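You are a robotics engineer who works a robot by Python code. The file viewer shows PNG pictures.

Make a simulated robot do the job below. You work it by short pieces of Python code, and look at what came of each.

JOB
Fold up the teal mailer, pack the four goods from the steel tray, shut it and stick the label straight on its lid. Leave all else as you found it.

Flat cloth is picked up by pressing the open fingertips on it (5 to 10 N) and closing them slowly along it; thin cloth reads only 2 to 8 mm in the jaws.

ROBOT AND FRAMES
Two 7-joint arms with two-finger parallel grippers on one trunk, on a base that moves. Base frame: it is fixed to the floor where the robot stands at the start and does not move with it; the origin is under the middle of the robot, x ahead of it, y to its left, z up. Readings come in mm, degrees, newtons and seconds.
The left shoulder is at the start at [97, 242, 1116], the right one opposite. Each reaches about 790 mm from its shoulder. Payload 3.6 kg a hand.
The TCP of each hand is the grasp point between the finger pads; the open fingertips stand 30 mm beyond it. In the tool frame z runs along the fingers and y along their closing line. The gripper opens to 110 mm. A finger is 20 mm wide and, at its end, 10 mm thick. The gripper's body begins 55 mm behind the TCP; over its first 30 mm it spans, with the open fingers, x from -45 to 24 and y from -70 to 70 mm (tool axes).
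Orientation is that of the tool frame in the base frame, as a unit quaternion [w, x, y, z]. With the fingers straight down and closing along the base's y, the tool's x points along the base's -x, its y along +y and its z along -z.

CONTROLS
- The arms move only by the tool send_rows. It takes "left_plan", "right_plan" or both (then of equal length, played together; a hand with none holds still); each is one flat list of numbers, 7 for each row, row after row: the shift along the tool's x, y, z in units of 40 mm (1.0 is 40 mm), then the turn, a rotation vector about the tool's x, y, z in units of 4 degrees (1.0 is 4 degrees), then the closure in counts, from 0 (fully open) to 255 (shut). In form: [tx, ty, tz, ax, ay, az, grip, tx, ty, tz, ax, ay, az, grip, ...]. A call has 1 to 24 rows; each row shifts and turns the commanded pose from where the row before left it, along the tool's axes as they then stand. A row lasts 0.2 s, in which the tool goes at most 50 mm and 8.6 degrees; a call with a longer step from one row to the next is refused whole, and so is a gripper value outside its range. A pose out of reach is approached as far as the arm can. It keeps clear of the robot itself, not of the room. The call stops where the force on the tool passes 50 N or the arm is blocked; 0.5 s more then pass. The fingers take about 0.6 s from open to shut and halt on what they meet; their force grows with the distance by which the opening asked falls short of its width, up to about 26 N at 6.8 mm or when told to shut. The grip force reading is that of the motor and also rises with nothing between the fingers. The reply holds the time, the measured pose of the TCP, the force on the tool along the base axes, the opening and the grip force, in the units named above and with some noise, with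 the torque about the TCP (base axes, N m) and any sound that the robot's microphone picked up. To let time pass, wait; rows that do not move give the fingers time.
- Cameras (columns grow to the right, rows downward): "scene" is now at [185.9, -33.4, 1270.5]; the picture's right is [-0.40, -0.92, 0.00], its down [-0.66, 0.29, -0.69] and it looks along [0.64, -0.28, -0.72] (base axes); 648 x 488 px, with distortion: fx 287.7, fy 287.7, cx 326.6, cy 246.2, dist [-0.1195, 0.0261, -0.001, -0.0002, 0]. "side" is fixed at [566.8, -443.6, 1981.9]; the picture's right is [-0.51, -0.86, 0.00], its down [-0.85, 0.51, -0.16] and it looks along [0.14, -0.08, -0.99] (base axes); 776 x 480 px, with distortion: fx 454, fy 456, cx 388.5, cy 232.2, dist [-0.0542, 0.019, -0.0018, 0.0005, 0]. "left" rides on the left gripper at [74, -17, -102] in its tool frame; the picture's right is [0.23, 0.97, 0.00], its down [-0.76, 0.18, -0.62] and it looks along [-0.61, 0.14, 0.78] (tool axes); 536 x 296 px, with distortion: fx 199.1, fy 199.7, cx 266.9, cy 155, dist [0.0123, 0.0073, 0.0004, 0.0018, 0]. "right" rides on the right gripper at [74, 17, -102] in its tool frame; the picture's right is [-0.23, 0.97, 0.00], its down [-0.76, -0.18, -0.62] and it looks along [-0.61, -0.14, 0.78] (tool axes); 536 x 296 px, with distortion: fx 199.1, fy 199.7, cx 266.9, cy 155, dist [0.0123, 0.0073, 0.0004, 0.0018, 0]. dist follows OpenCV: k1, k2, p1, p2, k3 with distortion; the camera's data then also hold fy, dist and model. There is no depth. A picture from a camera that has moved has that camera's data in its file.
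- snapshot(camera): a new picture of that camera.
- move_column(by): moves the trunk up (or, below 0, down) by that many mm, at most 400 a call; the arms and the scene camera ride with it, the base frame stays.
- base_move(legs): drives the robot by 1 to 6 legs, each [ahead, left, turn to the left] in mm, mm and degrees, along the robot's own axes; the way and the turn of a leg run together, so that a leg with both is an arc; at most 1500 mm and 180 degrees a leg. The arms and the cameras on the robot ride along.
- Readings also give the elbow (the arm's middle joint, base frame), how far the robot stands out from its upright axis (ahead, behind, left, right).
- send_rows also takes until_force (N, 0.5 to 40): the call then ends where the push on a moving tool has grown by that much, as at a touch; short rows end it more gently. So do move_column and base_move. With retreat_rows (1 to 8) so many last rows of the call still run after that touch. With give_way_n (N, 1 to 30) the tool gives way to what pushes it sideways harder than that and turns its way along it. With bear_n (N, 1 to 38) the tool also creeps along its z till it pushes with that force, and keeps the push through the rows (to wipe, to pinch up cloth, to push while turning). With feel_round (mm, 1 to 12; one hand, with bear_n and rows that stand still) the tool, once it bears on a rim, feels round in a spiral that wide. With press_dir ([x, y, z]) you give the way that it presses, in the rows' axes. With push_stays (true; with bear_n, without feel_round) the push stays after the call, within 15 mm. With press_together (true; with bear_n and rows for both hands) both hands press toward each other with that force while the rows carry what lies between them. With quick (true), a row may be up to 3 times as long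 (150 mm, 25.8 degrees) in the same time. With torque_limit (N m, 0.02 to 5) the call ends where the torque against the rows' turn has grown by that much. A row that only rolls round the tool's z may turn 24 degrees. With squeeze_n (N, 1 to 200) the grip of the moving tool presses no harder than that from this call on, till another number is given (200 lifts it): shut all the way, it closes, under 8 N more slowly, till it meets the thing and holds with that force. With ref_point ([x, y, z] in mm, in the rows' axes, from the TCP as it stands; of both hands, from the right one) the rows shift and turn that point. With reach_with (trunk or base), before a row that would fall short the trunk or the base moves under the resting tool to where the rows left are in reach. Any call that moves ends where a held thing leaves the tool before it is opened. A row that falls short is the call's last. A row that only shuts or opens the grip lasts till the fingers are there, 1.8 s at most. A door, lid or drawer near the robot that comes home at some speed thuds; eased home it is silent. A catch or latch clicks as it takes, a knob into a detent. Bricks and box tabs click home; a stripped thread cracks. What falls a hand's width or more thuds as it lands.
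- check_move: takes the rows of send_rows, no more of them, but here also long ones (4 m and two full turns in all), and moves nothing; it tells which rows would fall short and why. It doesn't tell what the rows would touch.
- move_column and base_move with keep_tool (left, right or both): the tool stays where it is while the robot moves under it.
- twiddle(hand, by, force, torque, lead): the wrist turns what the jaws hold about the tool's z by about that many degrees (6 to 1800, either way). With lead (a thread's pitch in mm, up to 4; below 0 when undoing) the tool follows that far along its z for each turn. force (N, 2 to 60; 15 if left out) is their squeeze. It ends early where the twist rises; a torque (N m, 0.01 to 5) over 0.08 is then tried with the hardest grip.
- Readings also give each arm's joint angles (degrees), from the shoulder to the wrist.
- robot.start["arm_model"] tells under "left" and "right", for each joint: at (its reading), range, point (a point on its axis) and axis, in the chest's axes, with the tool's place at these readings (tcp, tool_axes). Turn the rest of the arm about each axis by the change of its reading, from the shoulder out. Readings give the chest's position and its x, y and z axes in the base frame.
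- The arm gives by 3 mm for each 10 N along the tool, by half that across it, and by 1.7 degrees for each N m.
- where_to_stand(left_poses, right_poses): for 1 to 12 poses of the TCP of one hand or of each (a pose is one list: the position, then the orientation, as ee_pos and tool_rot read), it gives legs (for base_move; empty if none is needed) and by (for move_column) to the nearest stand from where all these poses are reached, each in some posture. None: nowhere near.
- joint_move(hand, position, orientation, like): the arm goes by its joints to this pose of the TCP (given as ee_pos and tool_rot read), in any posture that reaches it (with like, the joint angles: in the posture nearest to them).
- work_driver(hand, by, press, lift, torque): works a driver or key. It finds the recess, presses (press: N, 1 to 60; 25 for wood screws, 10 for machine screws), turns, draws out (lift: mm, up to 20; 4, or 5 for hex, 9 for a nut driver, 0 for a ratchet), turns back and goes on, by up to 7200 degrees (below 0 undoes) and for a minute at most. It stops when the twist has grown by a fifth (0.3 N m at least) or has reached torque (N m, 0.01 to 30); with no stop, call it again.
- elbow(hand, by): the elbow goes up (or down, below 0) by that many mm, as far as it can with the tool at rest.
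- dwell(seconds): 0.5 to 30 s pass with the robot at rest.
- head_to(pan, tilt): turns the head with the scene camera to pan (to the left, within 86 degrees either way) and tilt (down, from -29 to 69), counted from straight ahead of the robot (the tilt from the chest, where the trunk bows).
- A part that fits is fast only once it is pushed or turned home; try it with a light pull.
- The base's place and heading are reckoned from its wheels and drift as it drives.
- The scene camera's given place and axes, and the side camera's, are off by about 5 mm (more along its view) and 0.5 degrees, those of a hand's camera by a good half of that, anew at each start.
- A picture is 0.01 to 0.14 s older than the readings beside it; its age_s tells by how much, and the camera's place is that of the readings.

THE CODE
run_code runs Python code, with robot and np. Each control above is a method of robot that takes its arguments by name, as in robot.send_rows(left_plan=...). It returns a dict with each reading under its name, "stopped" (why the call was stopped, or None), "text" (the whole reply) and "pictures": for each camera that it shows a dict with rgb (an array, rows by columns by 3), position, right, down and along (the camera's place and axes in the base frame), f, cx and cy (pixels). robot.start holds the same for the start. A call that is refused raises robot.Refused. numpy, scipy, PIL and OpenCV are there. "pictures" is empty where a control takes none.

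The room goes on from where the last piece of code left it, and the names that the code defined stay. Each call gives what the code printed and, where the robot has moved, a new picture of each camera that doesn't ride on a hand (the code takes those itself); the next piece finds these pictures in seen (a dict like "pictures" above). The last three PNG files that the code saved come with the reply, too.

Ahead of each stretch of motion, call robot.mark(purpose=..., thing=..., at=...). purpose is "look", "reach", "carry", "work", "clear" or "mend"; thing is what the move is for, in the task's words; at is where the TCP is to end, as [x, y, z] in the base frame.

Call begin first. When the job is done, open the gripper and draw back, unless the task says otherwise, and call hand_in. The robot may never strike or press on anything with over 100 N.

Request:
begin()

```text
The code runs in /workdir/runs/start0.
clock: 0.0
left_ee_pos: [345.5, -45.4, 1060.6]
left_tool_rot: [0.0, -0.001, 1.0, 0.0]
left_force: [0.6, 0.0, 0.3]
left_wrist_torque: [-0.02, 0.04, 0.04]
left_finger_gap: 109.8
left_finger_force: 0.0
left_joint angles: [135.2, 5.4, -93.9, 107.3, 150.7, -96.5, 127.4]
left_elbow: [358.2, 241.2, 1284.4]
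right_ee_pos: [397.2, -436.2, 1060.1]
right_tool_rot: [-0.001, 0.0, 1.0, 0.0]
right_force: [0.6, -0.3, 0.7]
right_wrist_torque: [0.03, -0.02, 0.0]
right_finger_gap: 110.0
right_finger_force: 0.0
right_joint angles: [101.7, 83.1, -63.1, 112.6, 163.9, -151.7, 95.0]
right_elbow: [159.0, -549.0, 1128.5]
trunk travel left (down, up): [-233.0, 530.0]
robot x, y, heading: [0.7, -0.5, 0.1]
stands out: [447.0, 270.0, 307.0, 614.0]
chest position: [77.4, -1.0, 1120.7]
chest axes: [[0.9768, 0.0, -0.2143], [0.0, 1.0, 0.0002], [0.2143, -0.0002, 0.9768]]
head pan, tilt: [-23.5, 46.0]
at 0 s; pictures: scene, side
```

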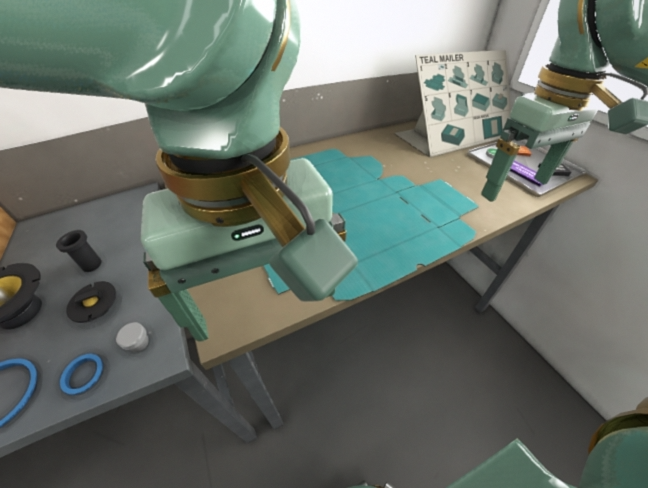

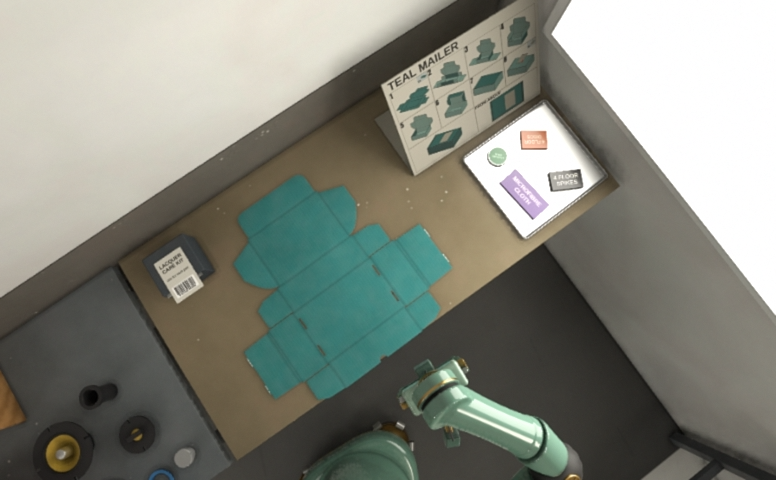

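```python
import numpy as np, cv2, json
from PIL import Image
print(robot.start.keys())
for k,v in robot.start.items():
    if k not in ('pictures','text'): print(k, v)
P=robot.start['pictures']
for k,v in P.items():
    print(k,{a:(b if a!='rgb' else b.shape) for a,b in v.items()})
def crop(rgb,x0,y0,x1,y1,s,name):
    im=Image.fromarray(rgb[y0:y1,x0:x1]).resize(((x1-x0)*s,(y1-y0)*s),Image.LANCZOS); im.save(name)
crop(P['side']['rgb'],370,0,630,250,5,'a.png')
crop(P['side']['rgb'],210,160,470,410,5,'b.png')
crop(P['scene']['rgb'],400,40,600,200,6,'c.png')
```

```text
dict_keys(['stopped', 'text', 'clock', 'left_ee_pos', 'left_tool_rot', 'left_force', 'left_wrist_torque', 'left_finger_gap', 'left_finger_force', 'left_joint angles', 'left_elbow', 'right_ee_pos', 'right_tool_rot', 'right_force', 'right_wrist_torque', 'right_finger_gap', 'right_finger_force', 'right_joint angles', 'right_elbow', 'trunk travel left (down, up)', 'robot x, y, heading', 'stands out', 'chest position', 'chest axes', 'head pan, tilt', 'pictures', 'arm_model'])
stopped None
clock 0.0
left_ee_pos [345.5, -45.4, 1060.6]
left_tool_rot [0.0, -0.001, 1.0, 0.0]
left_force [0.6, 0.0, 0.3]
left_wrist_torque [-0.02, 0.04, 0.04]
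left_finger_gap 109.8
left_finger_force 0.0
left_joint angles [135.2, 5.4, -93.9, 107.3, 150.7, -96.5, 127.4]
left_elbow [358.2, 241.2, 1284.4]
right_ee_pos [397.2, -436.2, 1060.1]
right_tool_rot [-0.001, 0.0, 1.0, 0.0]
right_force [0.6, -0.3, 0.7]
right_wrist_torque [0.03, -0.02, 0.0]
right_finger_gap 110.0
right_finger_force 0.0
right_joint angles [101.7, 83.1, -63.1, 112.6, 163.9, -151.7, 95.0]
right_elbow [159.0, -549.0, 1128.5]
trunk travel left (down, up) [-233.0, 530.0]
robot x, y, heading [0.7, -0.5, 0.1]
stands out [447.0, 270.0, 307.0, 614.0]
chest position [77.4, -1.0, 1120.7]
chest axes [[0.9768, 0.0, -0.2143], [0.0, 1.0, 0.0002], [0.2143, -0.0002, 0.9768]]
head pan, tilt [-23.5, 46.0]
arm_model {'left': {'at': [135.17, 5.42, -93.85, 107.33, 150.66, -96.48, 127.39], 'range': [[-66.0, 170.0], [-23.0, 147.0], [-147.0, 147.0], [2.0, 144.0], [-164.0, 164.0], [-164.0, 164.0], [-172.0, 172.0]], 'point': [[19.4, 173.9, 0.1], [19.4, 242.0, 0.1], [85.0, 250.8, 66.2], [241.6, 242.5, 221.1], [252.9, 146.5, 223.3], [233.3, -44.7, 185.7], [245.1, -44.7, 132.0]], 'axis': [[0.0, -1.0, 0.0002], [-0.7095, 0.0002, 0.7047], [-0.7015, -0.0946, -0.7063], [0.7035, 0.0667, -0.7076], [0.1, 0.9764, 0.1915], [-0.7795, 0.5252, 0.3413], [-0.2141, -0.0001, 0.9768]], 'slides': [False, False, False, False, False, False, False], 'tcp': [274.0, -44.6, 0.2], 'tool_axes': [[-0.9768, -0.0008, -0.2141], [-0.0008, 1.0, 0.0], [0.2141, 0.0001, -0.9768]]}, 'right': {'at': [101.7, 83.09, -63.05, 112.62, 163.86, -151.73, 94.96], 'range': [[-66.0, 170.0], [-23.0, 147.0], [-147.0, 147.0], [2.0, 144.0], [-164.0, 164.0], [-164.0, 164.0], [-172.0, 172.0]], 'point': [[19.4, -173.4, 0.2], [19.4, -241.5, 0.2], [30.4, -334.4, 2.5], [78.7, -548.1, 26.1], [152.2, -529.3, 85.9], [283.4, -435.1, 196.8], [295.2, -435.2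, 143.1]], 'axis': [[0.0, -1.0, 0.0002], [0.2032, -0.0002, -0.9791], [0.1177, -0.9927, 0.0247], [-0.6216, -0.0543, 0.7814], [0.6696, 0.4809, 0.5661], [0.9498, 0.0751, -0.3037], [0.2145, -0.0019, -0.9767]], 'slides': [False, False, False, False, False, False, False], 'tcp': [324.1, -435.5, 11.2], 'tool_axes': [[-0.9767, -0.0013, -0.2145], [-0.0009, 1.0, -0.0021], [0.2145, -0.0019, -0.9767]]}}
scene {'position': array([ 185.9,  -33.4, 1270.5]), 'right': array([-0.3989, -0.917 ,  0.    ]), 'down': array([-0.6597,  0.287 , -0.6945]), 'along': array([ 0.6369, -0.2771, -0.7195]), 'f': 287.7, 'cx': 326.6, 'cy': 246.2, 'fy': 287.7, 'dist': array([-0.1195,  0.0261, -0.001 , -0.0002,  0.    ]), 'model': 'radial', 'age_s': 0.044, 'rgb': (488, 648, 3)}
right {'position': array([ 322.5, -418.3, 1161.7]), 'right': array([ 2.255e-01,  9.742e-01, -4.000e-04]), 'down': array([ 0.7626, -0.1763,  0.6225]), 'along': array([ 0.6063, -0.1407, -0.7827]), 'f': 199.1, 'cx': 266.9, 'cy': 155.0, 'fy': 199.7, 'dist': array([0.0123, 0.0073, 0.0004, 0.0018, 0.    ]), 'model': 'radial', 'age_s': 0.039, 'rgb': (296, 536, 3)}
left {'position': array([ 271.8,  -62.1, 1164.7]), 'right': array([-0.2269,  0.9739,  0.0017]), 'down': array([0.7629, 0.1767, 0.622 ]), 'along': array([ 0.6055,  0.1424, -0.7831]), 'f': 199.1, 'cx': 266.9, 'cy': 155.0, 'fy': 199.7, 'dist': array([0.0123, 0.0073, 0.0004, 0.0018, 0.    ]), 'model': 'radial', 'age_s': 0.035, 'rgb': (296, 536, 3)}
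side {'position': array([ 566.8, -443.6, 1981.9]), 'right': array([-0.5116, -0.8592,  0.    ]), 'down': array([-0.8485,  0.5053, -0.1573]), 'along': array([ 0.1352, -0.0805, -0.9875]), 'f': 454.0, 'cx': 388.5, 'cy': 232.2, 'fy': 456.0, 'dist': array([-0.0542,  0.019 , -0.0018,  0.0005,  0.    ]), 'model': 'radial', 'age_s': 0.069, 'rgb': (480, 776, 3)}
at 0 s; pictures: a.png, b.png, c.png
```

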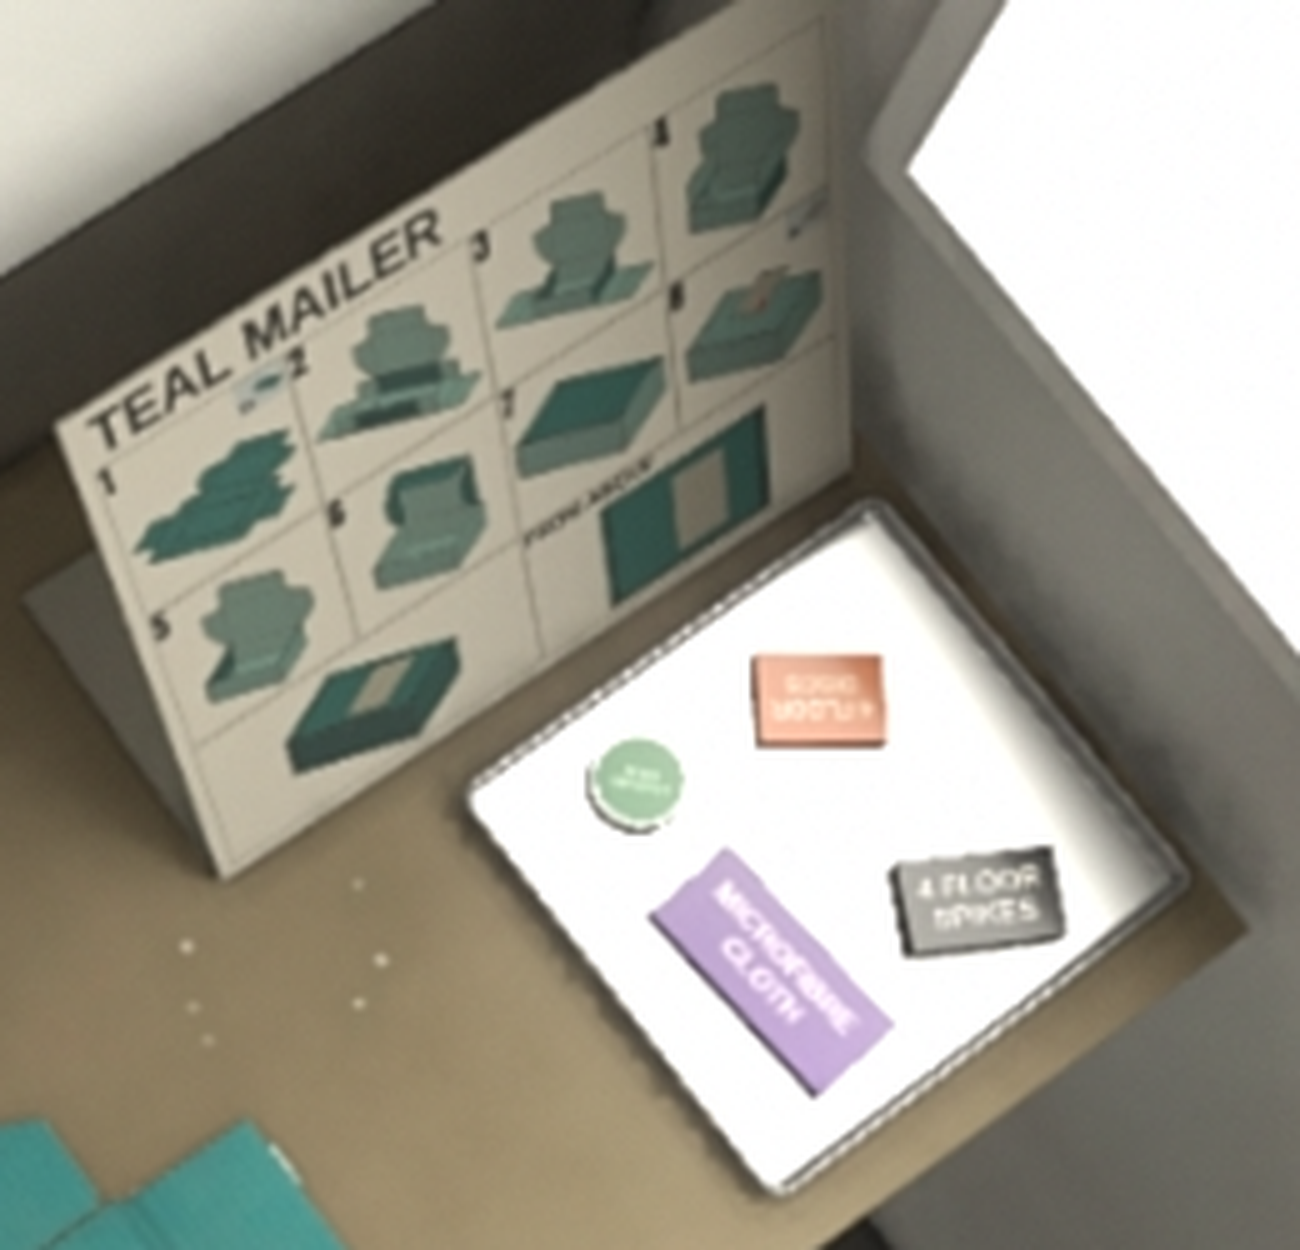

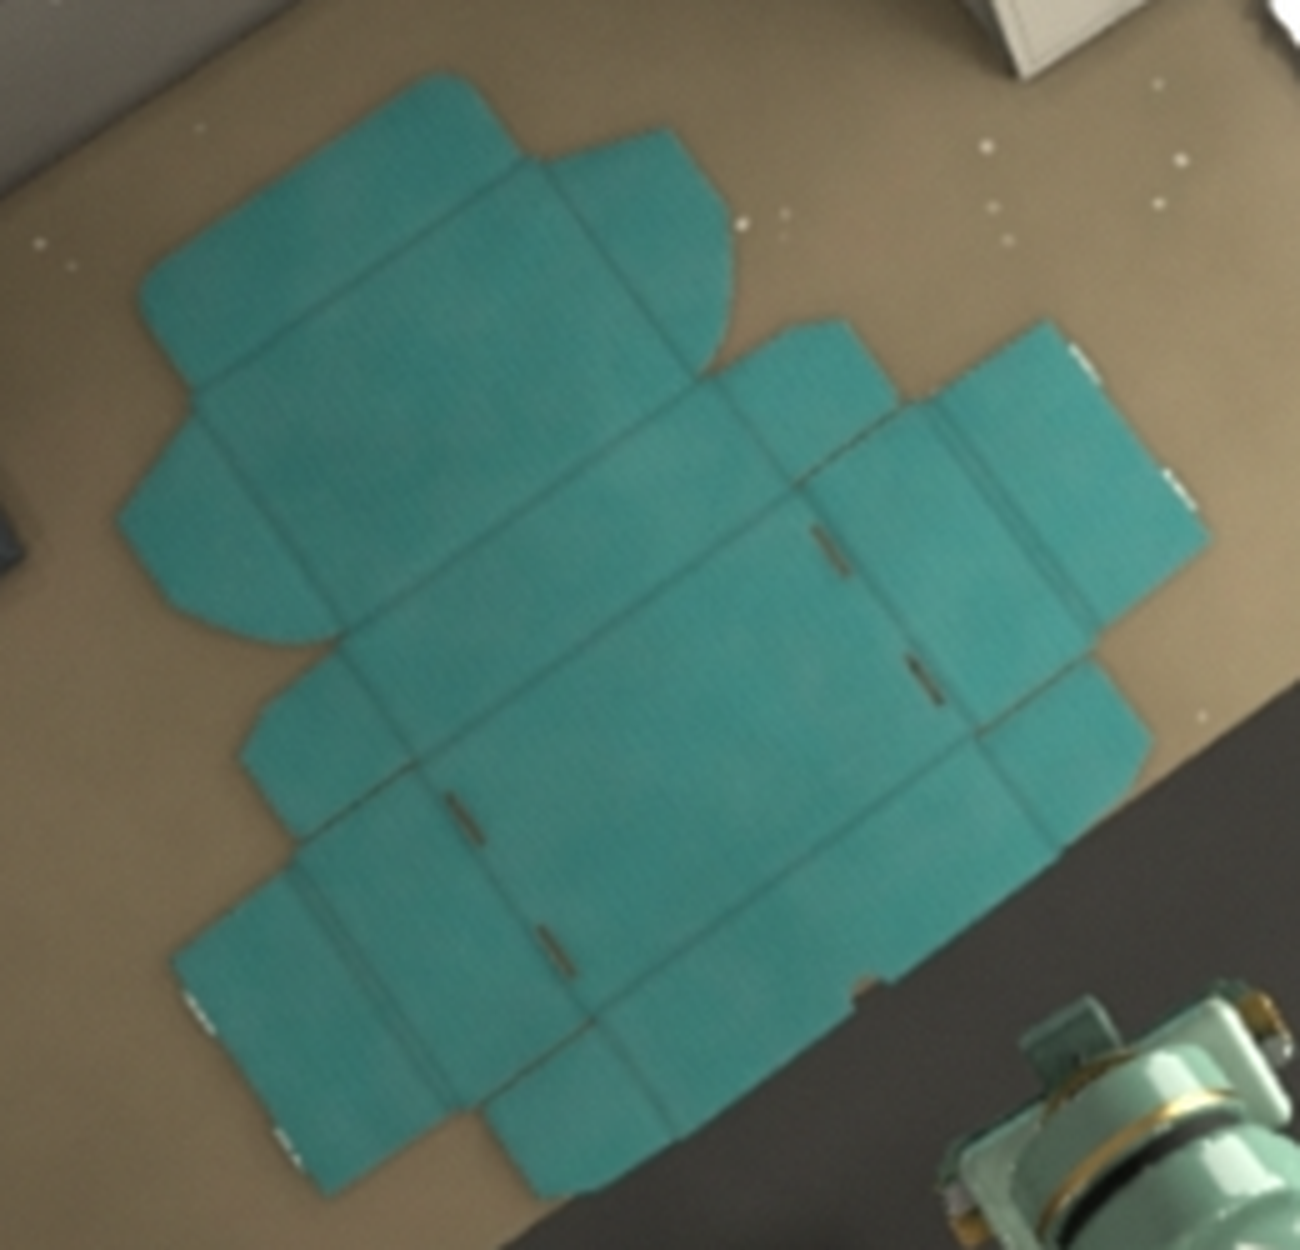

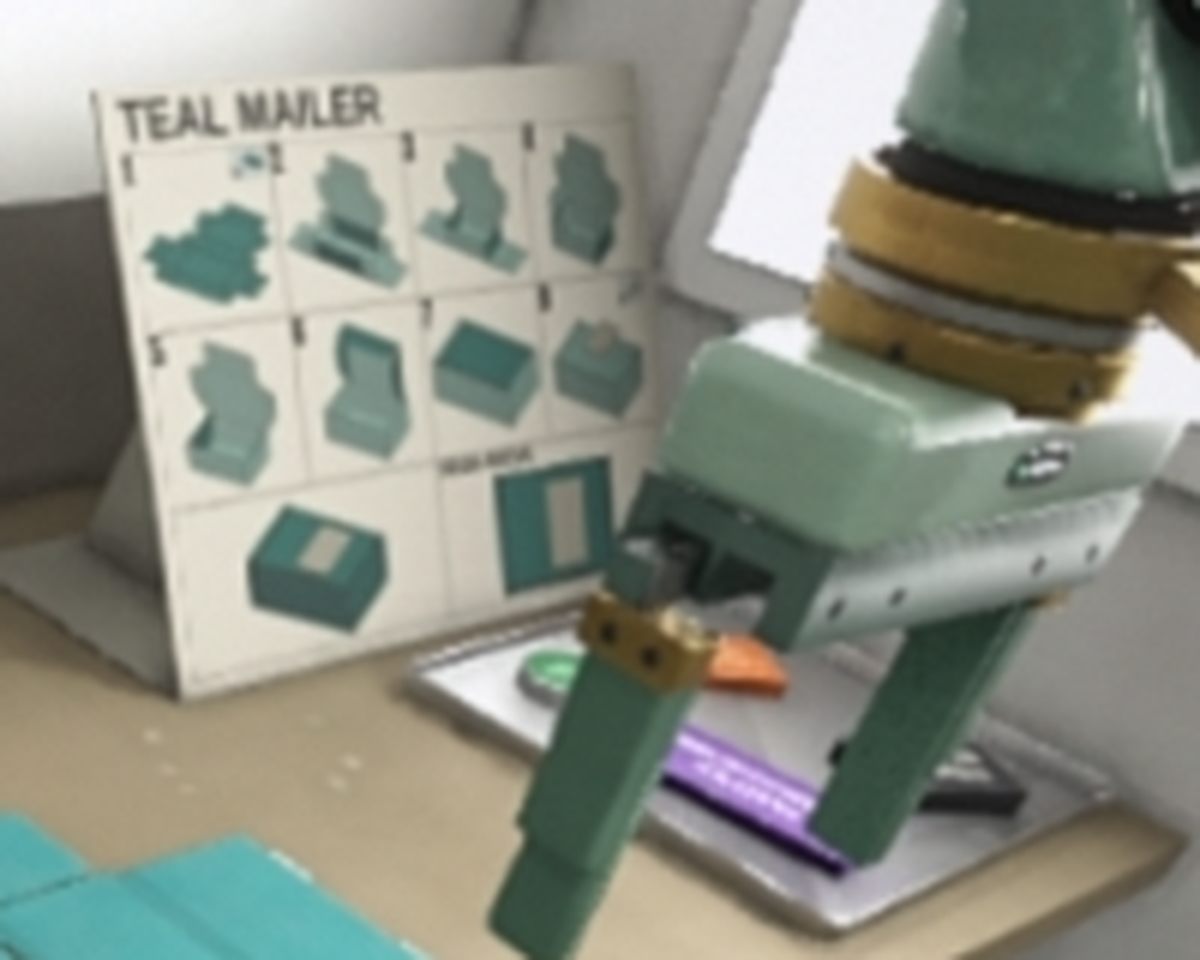

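```python
for c in ['left','right']:
    r=robot.snapshot(camera=c)
    p=r['pictures'][c]
    crop(p['rgb'],0,0,536,296,3,c+'.png')
crop(P['side']['rgb'],110,210,250,330,8,'a.png')
print(r['text'])
```

```text
taken
at 0 s; pictures: left.png, right.png, a.png
```

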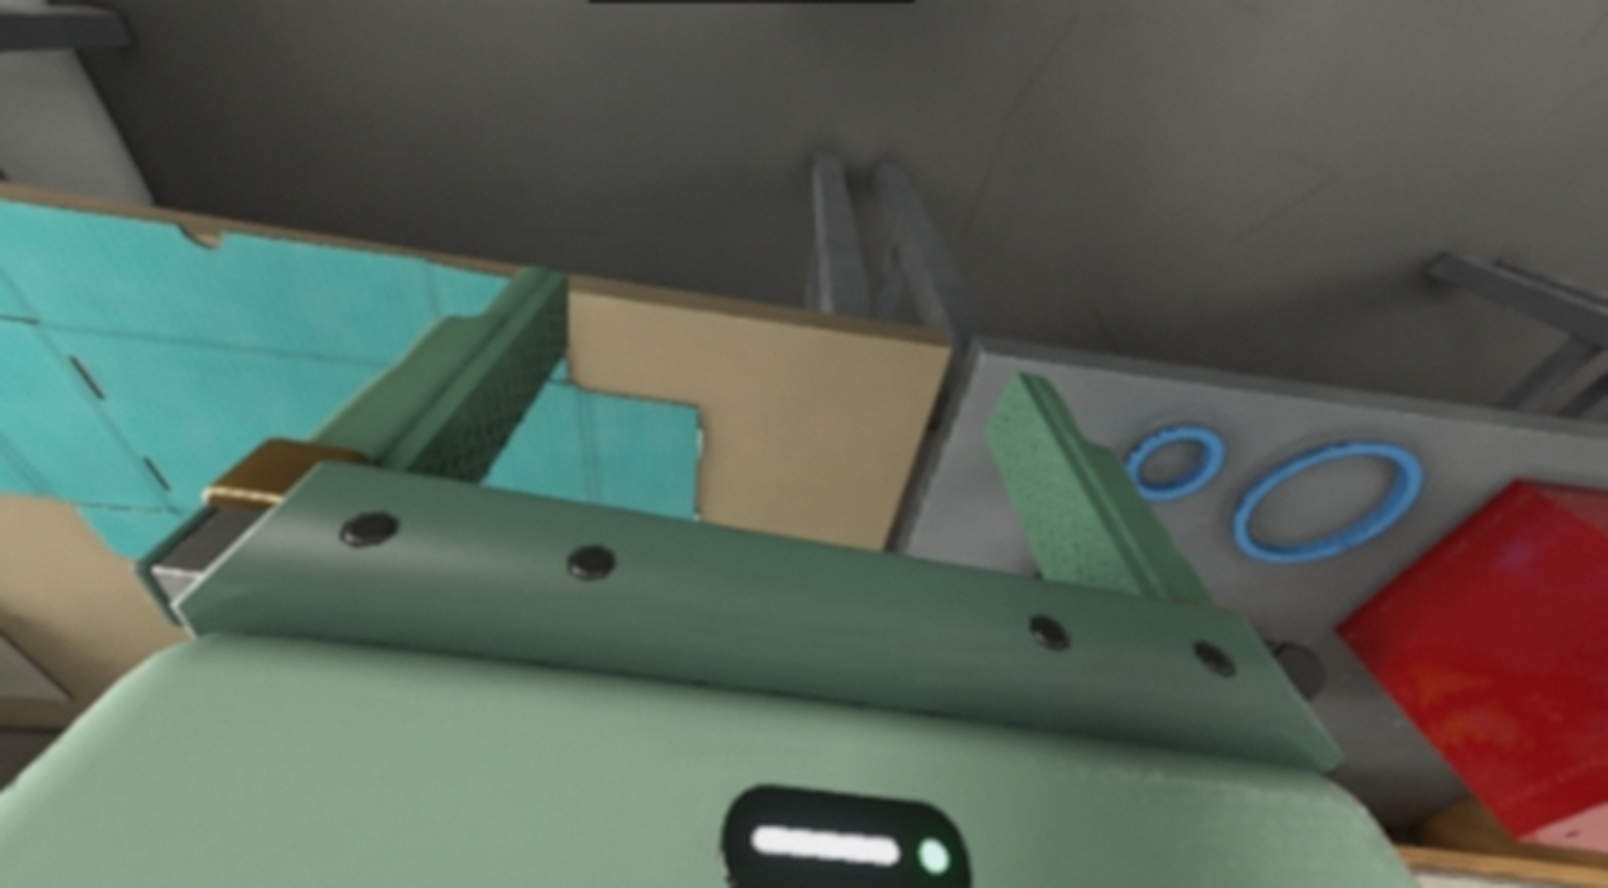

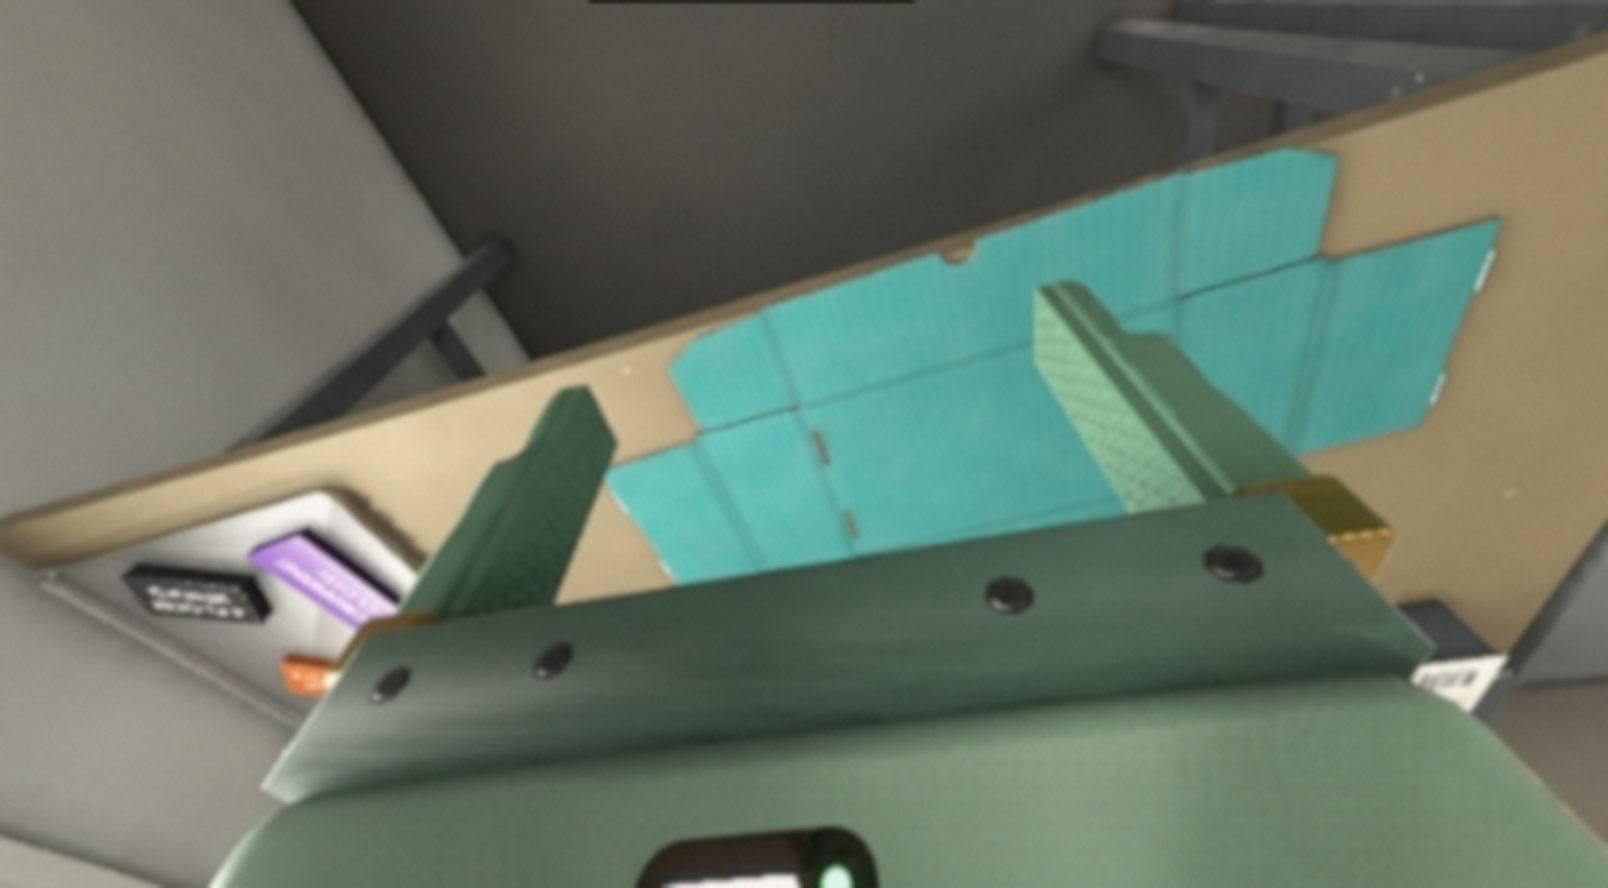

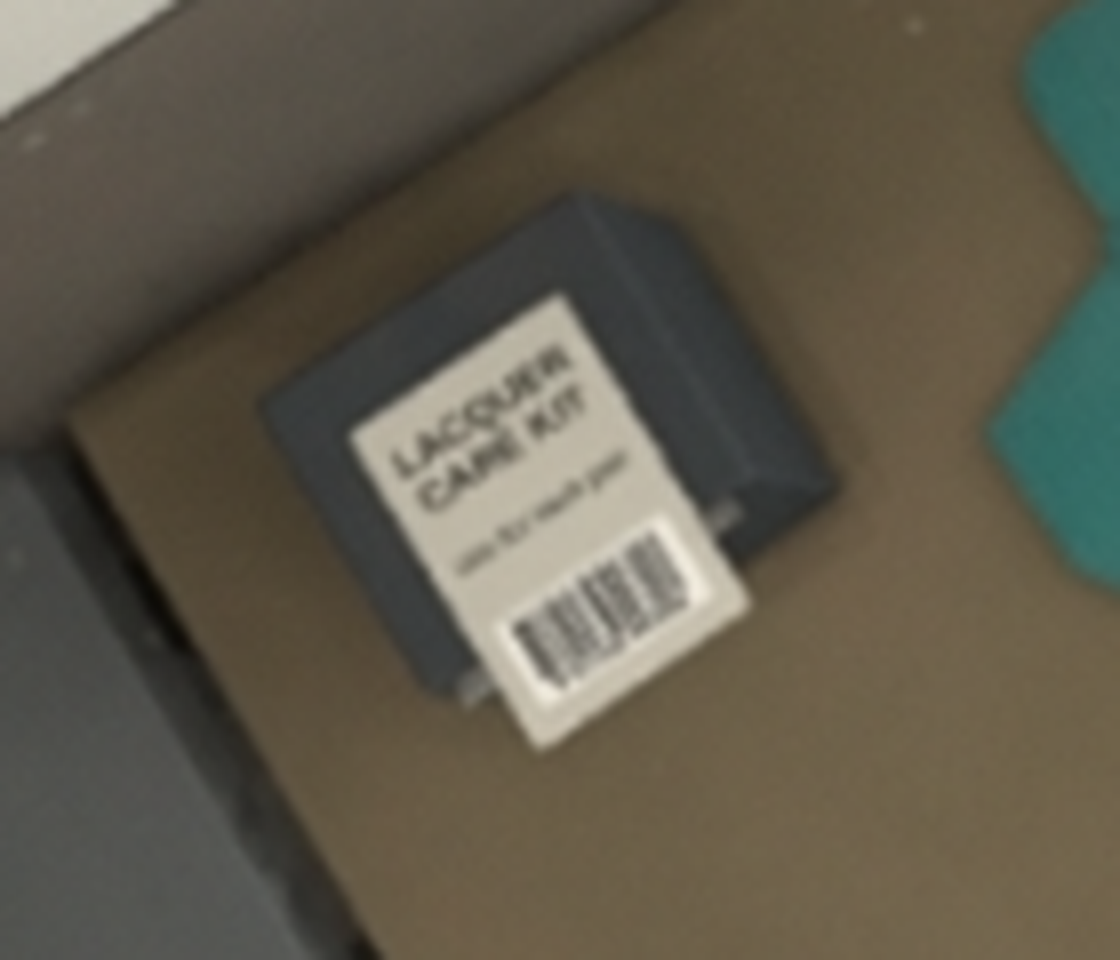

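```python
from scipy.spatial.transform import Rotation as Rot
def Kof(p): return np.array([[p['f'],0,p['cx']],[0,p.get('fy',p['f']),p['cy']],[0,0,1.]])
def Rof(p):
    M=np.array([p['right'],p['down'],p['along']],float)
    U,_,Vt=np.linalg.svd(M); return U@Vt
def ray(p,uv):
    n=cv2.undistortPointsIter(np.array([[uv]],float),Kof(p),np.array(p['dist'],float),None,None,(3,100,1e-9))[0,0]
    d=Rof(p).T@np.array([n[0],n[1],1]); return np.array(p['position'],float),d/np.linalg.norm(d)
def proj(p,X):
    X=np.atleast_2d(np.array(X,float)); Xc=(X-p['position'])@Rof(p).T
    x=Xc[:,0]/Xc[:,2]; y=Xc[:,1]/Xc[:,2]; k1,k2,p1,p2,k3=p['dist']; r2=x*x+y*y
    f=1+k1*r2+k2*r2*r2+k3*r2**3
    xd=x*f+2*p1*x*y+p2*(r2+2*x*x); yd=y*f+p1*(r2+2*y*y)+2*p2*x*y
    uv=np.c_[p['f']*xd+p['cx'],p.get('fy',p['f'])*yd+p['cy']]
    uv[Xc[:,2]<=1]=-1e4
    return uv
def onz(p,uv,z):
    o,d=ray(p,uv); return o+d*(z-o[2])/d[2]
def tri(obs):
    A=np.zeros((3,3));b=np.zeros(3);rs=[]
    for p,uv in obs:
        o,d=ray(p,uv); M=np.eye(3)-np.outer(d,d); A+=M;b+=M@o; rs.append((o,M))
    X=np.linalg.solve(A,b); return X,[round(float(np.linalg.norm(M@(X-o))),1) for o,M in rs]
def unc(x,y,x0,y0,s): return (x0+(x+.5)/s-.5,y0+(y+.5)/s-.5)
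S=P['side'];R_=P['right'];L_=P['left'];C=P['scene']
sb=lambda x,y:unc(x,y,210,160,5); h3=lambda x,y:unc(x,y,0,0,3)
np.set_printoptions(precision=1,suppress=True,linewidth=150)
print(tri([(S,sb(977,735)),(R_,h3(800,406)),(L_,h3(40,322))]))
print(tri([(S,sb(594,1020)),(R_,h3(1178,298))]))
print(tri([(S,sb(328,1197)),(R_,h3(1502,217)),(L_,h3(698,407))]))
print(tri([(S,sb(1212,540)),(R_,h3(606,470)),(C,(478.5,206.5))]))
print(tri([(S,sb(1155,740)),(R_,h3(668,366)),(C,(476,232))]))
print(tri([(S,sb(170,962)),(R_,h3(1423,424))]))
print(tri([(S,sb(1047,320)),(C,unc(245,835,400,40,6))]))
def ortho(p,z,xr,yr,s=2,grid=50):
    # image up = +x, left=+y
    xs=np.arange(xr[1],xr[0],-1/s); ys=np.arange(yr[1],yr[0],-1/s)
    Y,X=np.meshgrid(ys,xs); uv=proj(p,np.c_[X.ravel(),Y.ravel(),np.full(X.size,z)]).astype(np.float32)
    im=cv2.remap(p['rgb'],uv[:,0].reshape(X.shape),uv[:,1].reshape(X.shape),cv2.INTER_CUBIC)
    im=im.copy()
    if grid:
        for x in range(int(np.ceil(xr[0]/grid))*grid,int(xr[1]),grid):
            v=int(round((xr[1]-x)*s)); cv2.line(im,(0,v),(12,v),(255,255,0),1); cv2.putText(im,str(x),(14,v+4),0,0.45,(255,255,0),1)
            for y in range(int(np.ceil(yr[0]/grid))*grid,int(yr[1]),grid):
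                u=int(round((yr[1]-y)*s)); cv2.drawMarker(im,(u,v),(255,255,0),0,5,1)
        for y in range(int(np.ceil(yr[0]/grid))*grid,int(yr[1]),grid):
            u=int(round((yr[1]-y)*s)); cv2.line(im,(u,0),(u,12),(255,255,0),1); cv2.putText(im,str(y),(u-15,26),0,0.45,(255,255,0),1)
    return im
def save(im,n): Image.fromarray(im).save(n)
```

```text
(array([ 539.5, -474.4,  815.3]), [3.3, 4.5, 2.7])
(array([ 516.4, -236.6,  818. ]), [3.9, 3.9])
(array([508. , -80.1, 817.6]), [4.3, 3.9, 1.7])
(array([ 562.6, -630. ,  815.1]), [2.5, 5.5, 4.0])
(array([ 490.9, -551.9,  814.6]), [2.5, 4.3, 3.3])
(array([648.6, -66.4, 819.5]), [4.3, 4.3])
(array([ 703.9, -618.8,  819.4]), [1.1, 1.1])
at 0 s; pictures: none, as the robot has not moved
```

```python
def avg(cam,n=8):
    ims=[];
    for i in range(n):
        p=robot.snapshot(camera=cam)['pictures'][cam]; ims.append(p['rgb'].astype(float))
    p=dict(p); p['rgb']=np.clip(np.mean(ims,0)+.5,0,255).astype(np.uint8); return p
S0=avg('side'); C0=avg('scene'); R0=avg('right'); L0=avg('left')
save(ortho(S0,816,(380,1100),(-1150,250),1.1,100),'a.png')
save(ortho(S0,817,(420,950),(-680,-20),2.2,50),'b.png')
save(ortho(R0,817,(420,950),(-680,-20),2.2,50),'c.png')
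print(robot.snapshot(camera='side').keys())
```

```text
dict_keys(['stopped', 'text', 'taken', 'pictures'])
at 0 s; pictures: a.png, b.png, c.png
```

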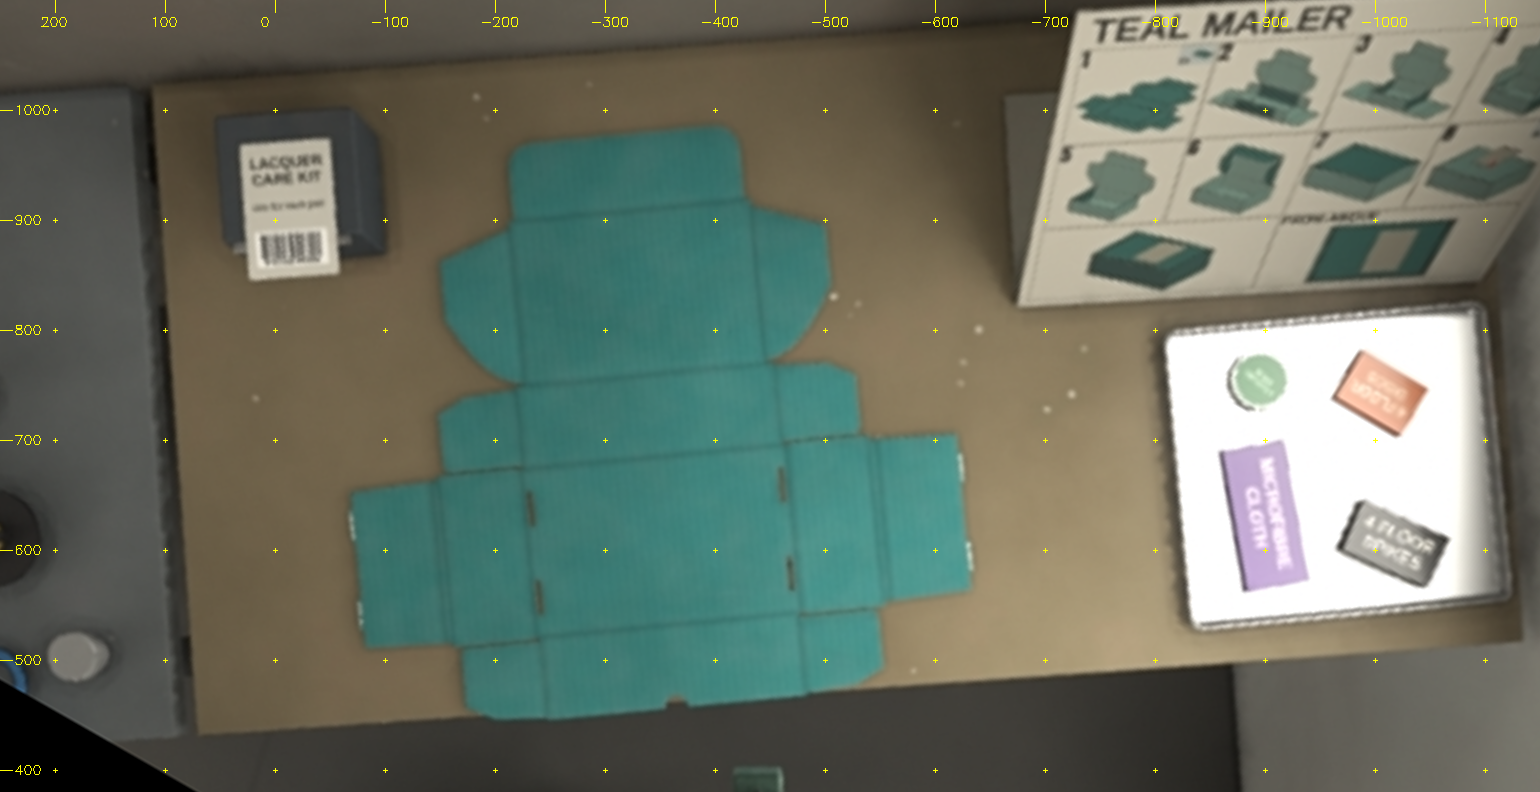

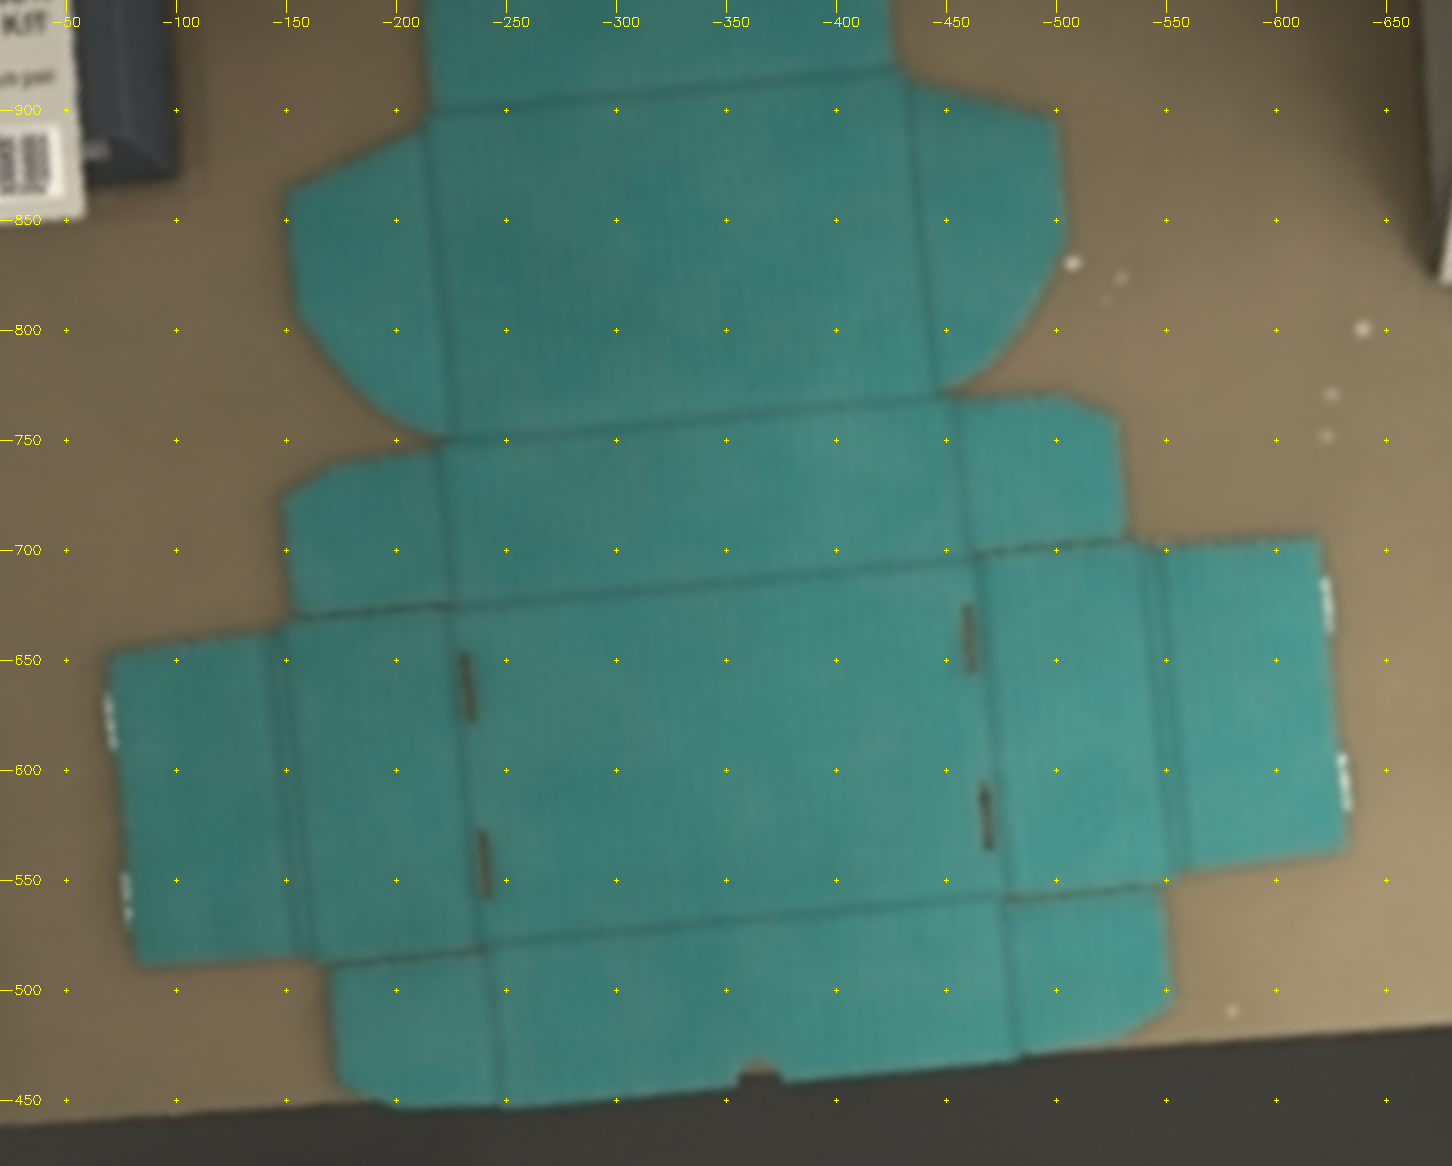

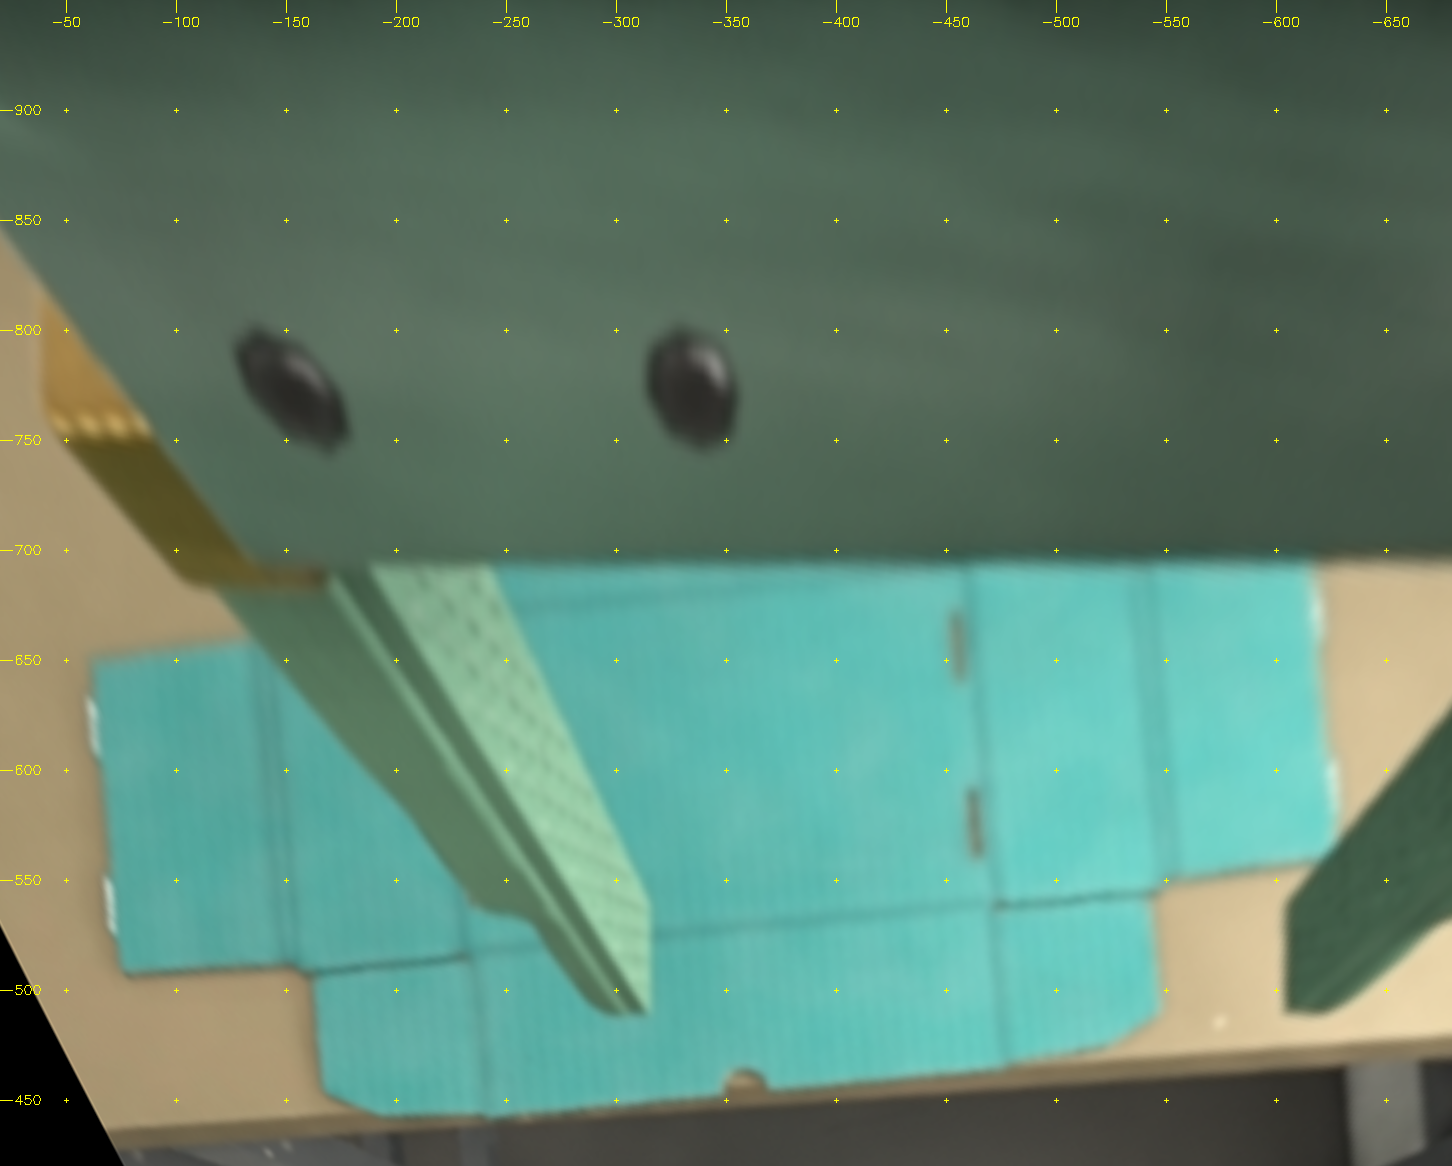

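```python
sa=lambda x,y:unc(x,y,370,0,5); sc=lambda x,y:unc(x,y,400,40,6)
TL=tri([(S,sa(55,420)),(C,sc(92,90))]);BL=tri([(S,sa(222,882)),(C,sc(182,700))]);
print(TL,BL)
BR=onz(S,sa(852,470),817); print(BR)
TL=TL[0];BL=BL[0]
def planeview(p,O,U,V,w,h,s):
    a,b=np.meshgrid(np.arange(0,w,1/s),np.arange(0,h,1/s))
    X=O+a.reshape(-1,1)*U+b.reshape(-1,1)*V
    uv=proj(p,X).astype(np.float32)
    return cv2.remap(p['rgb'],uv[:,0].reshape(a.shape),uv[:,1].reshape(a.shape),cv2.INTER_LANCZOS4)
U=(BR-BL);w=np.linalg.norm(U);U/=w;V=BL-TL;h=np.linalg.norm(V);V/=h
print(w,h)
S0=avg('side',30);C0=avg('scene',30)
def sharp(im,sg=4,a=1.2): 
    f=im.astype(np.float32); return np.clip(f+a*(f-cv2.GaussianBlur(f,(0,0),sg)),0,255).astype(np.uint8)
save(sharp(planeview(S0,TL,U,V,w,h,3.5),7),'a.png');save(sharp(planeview(C0,TL,U,V,w,h,3.5),8),'b.png')
```

```text
(array([ 970.3, -663.3, 1087.7]), [0.9, 0.9]) (array([ 819.6, -672.5,  821.9]), [0.1, 0.1])
[  843.2 -1094.    817. ]
422.16530146973696 305.6495411625387
at 0 s; pictures: a.png, b.png
```

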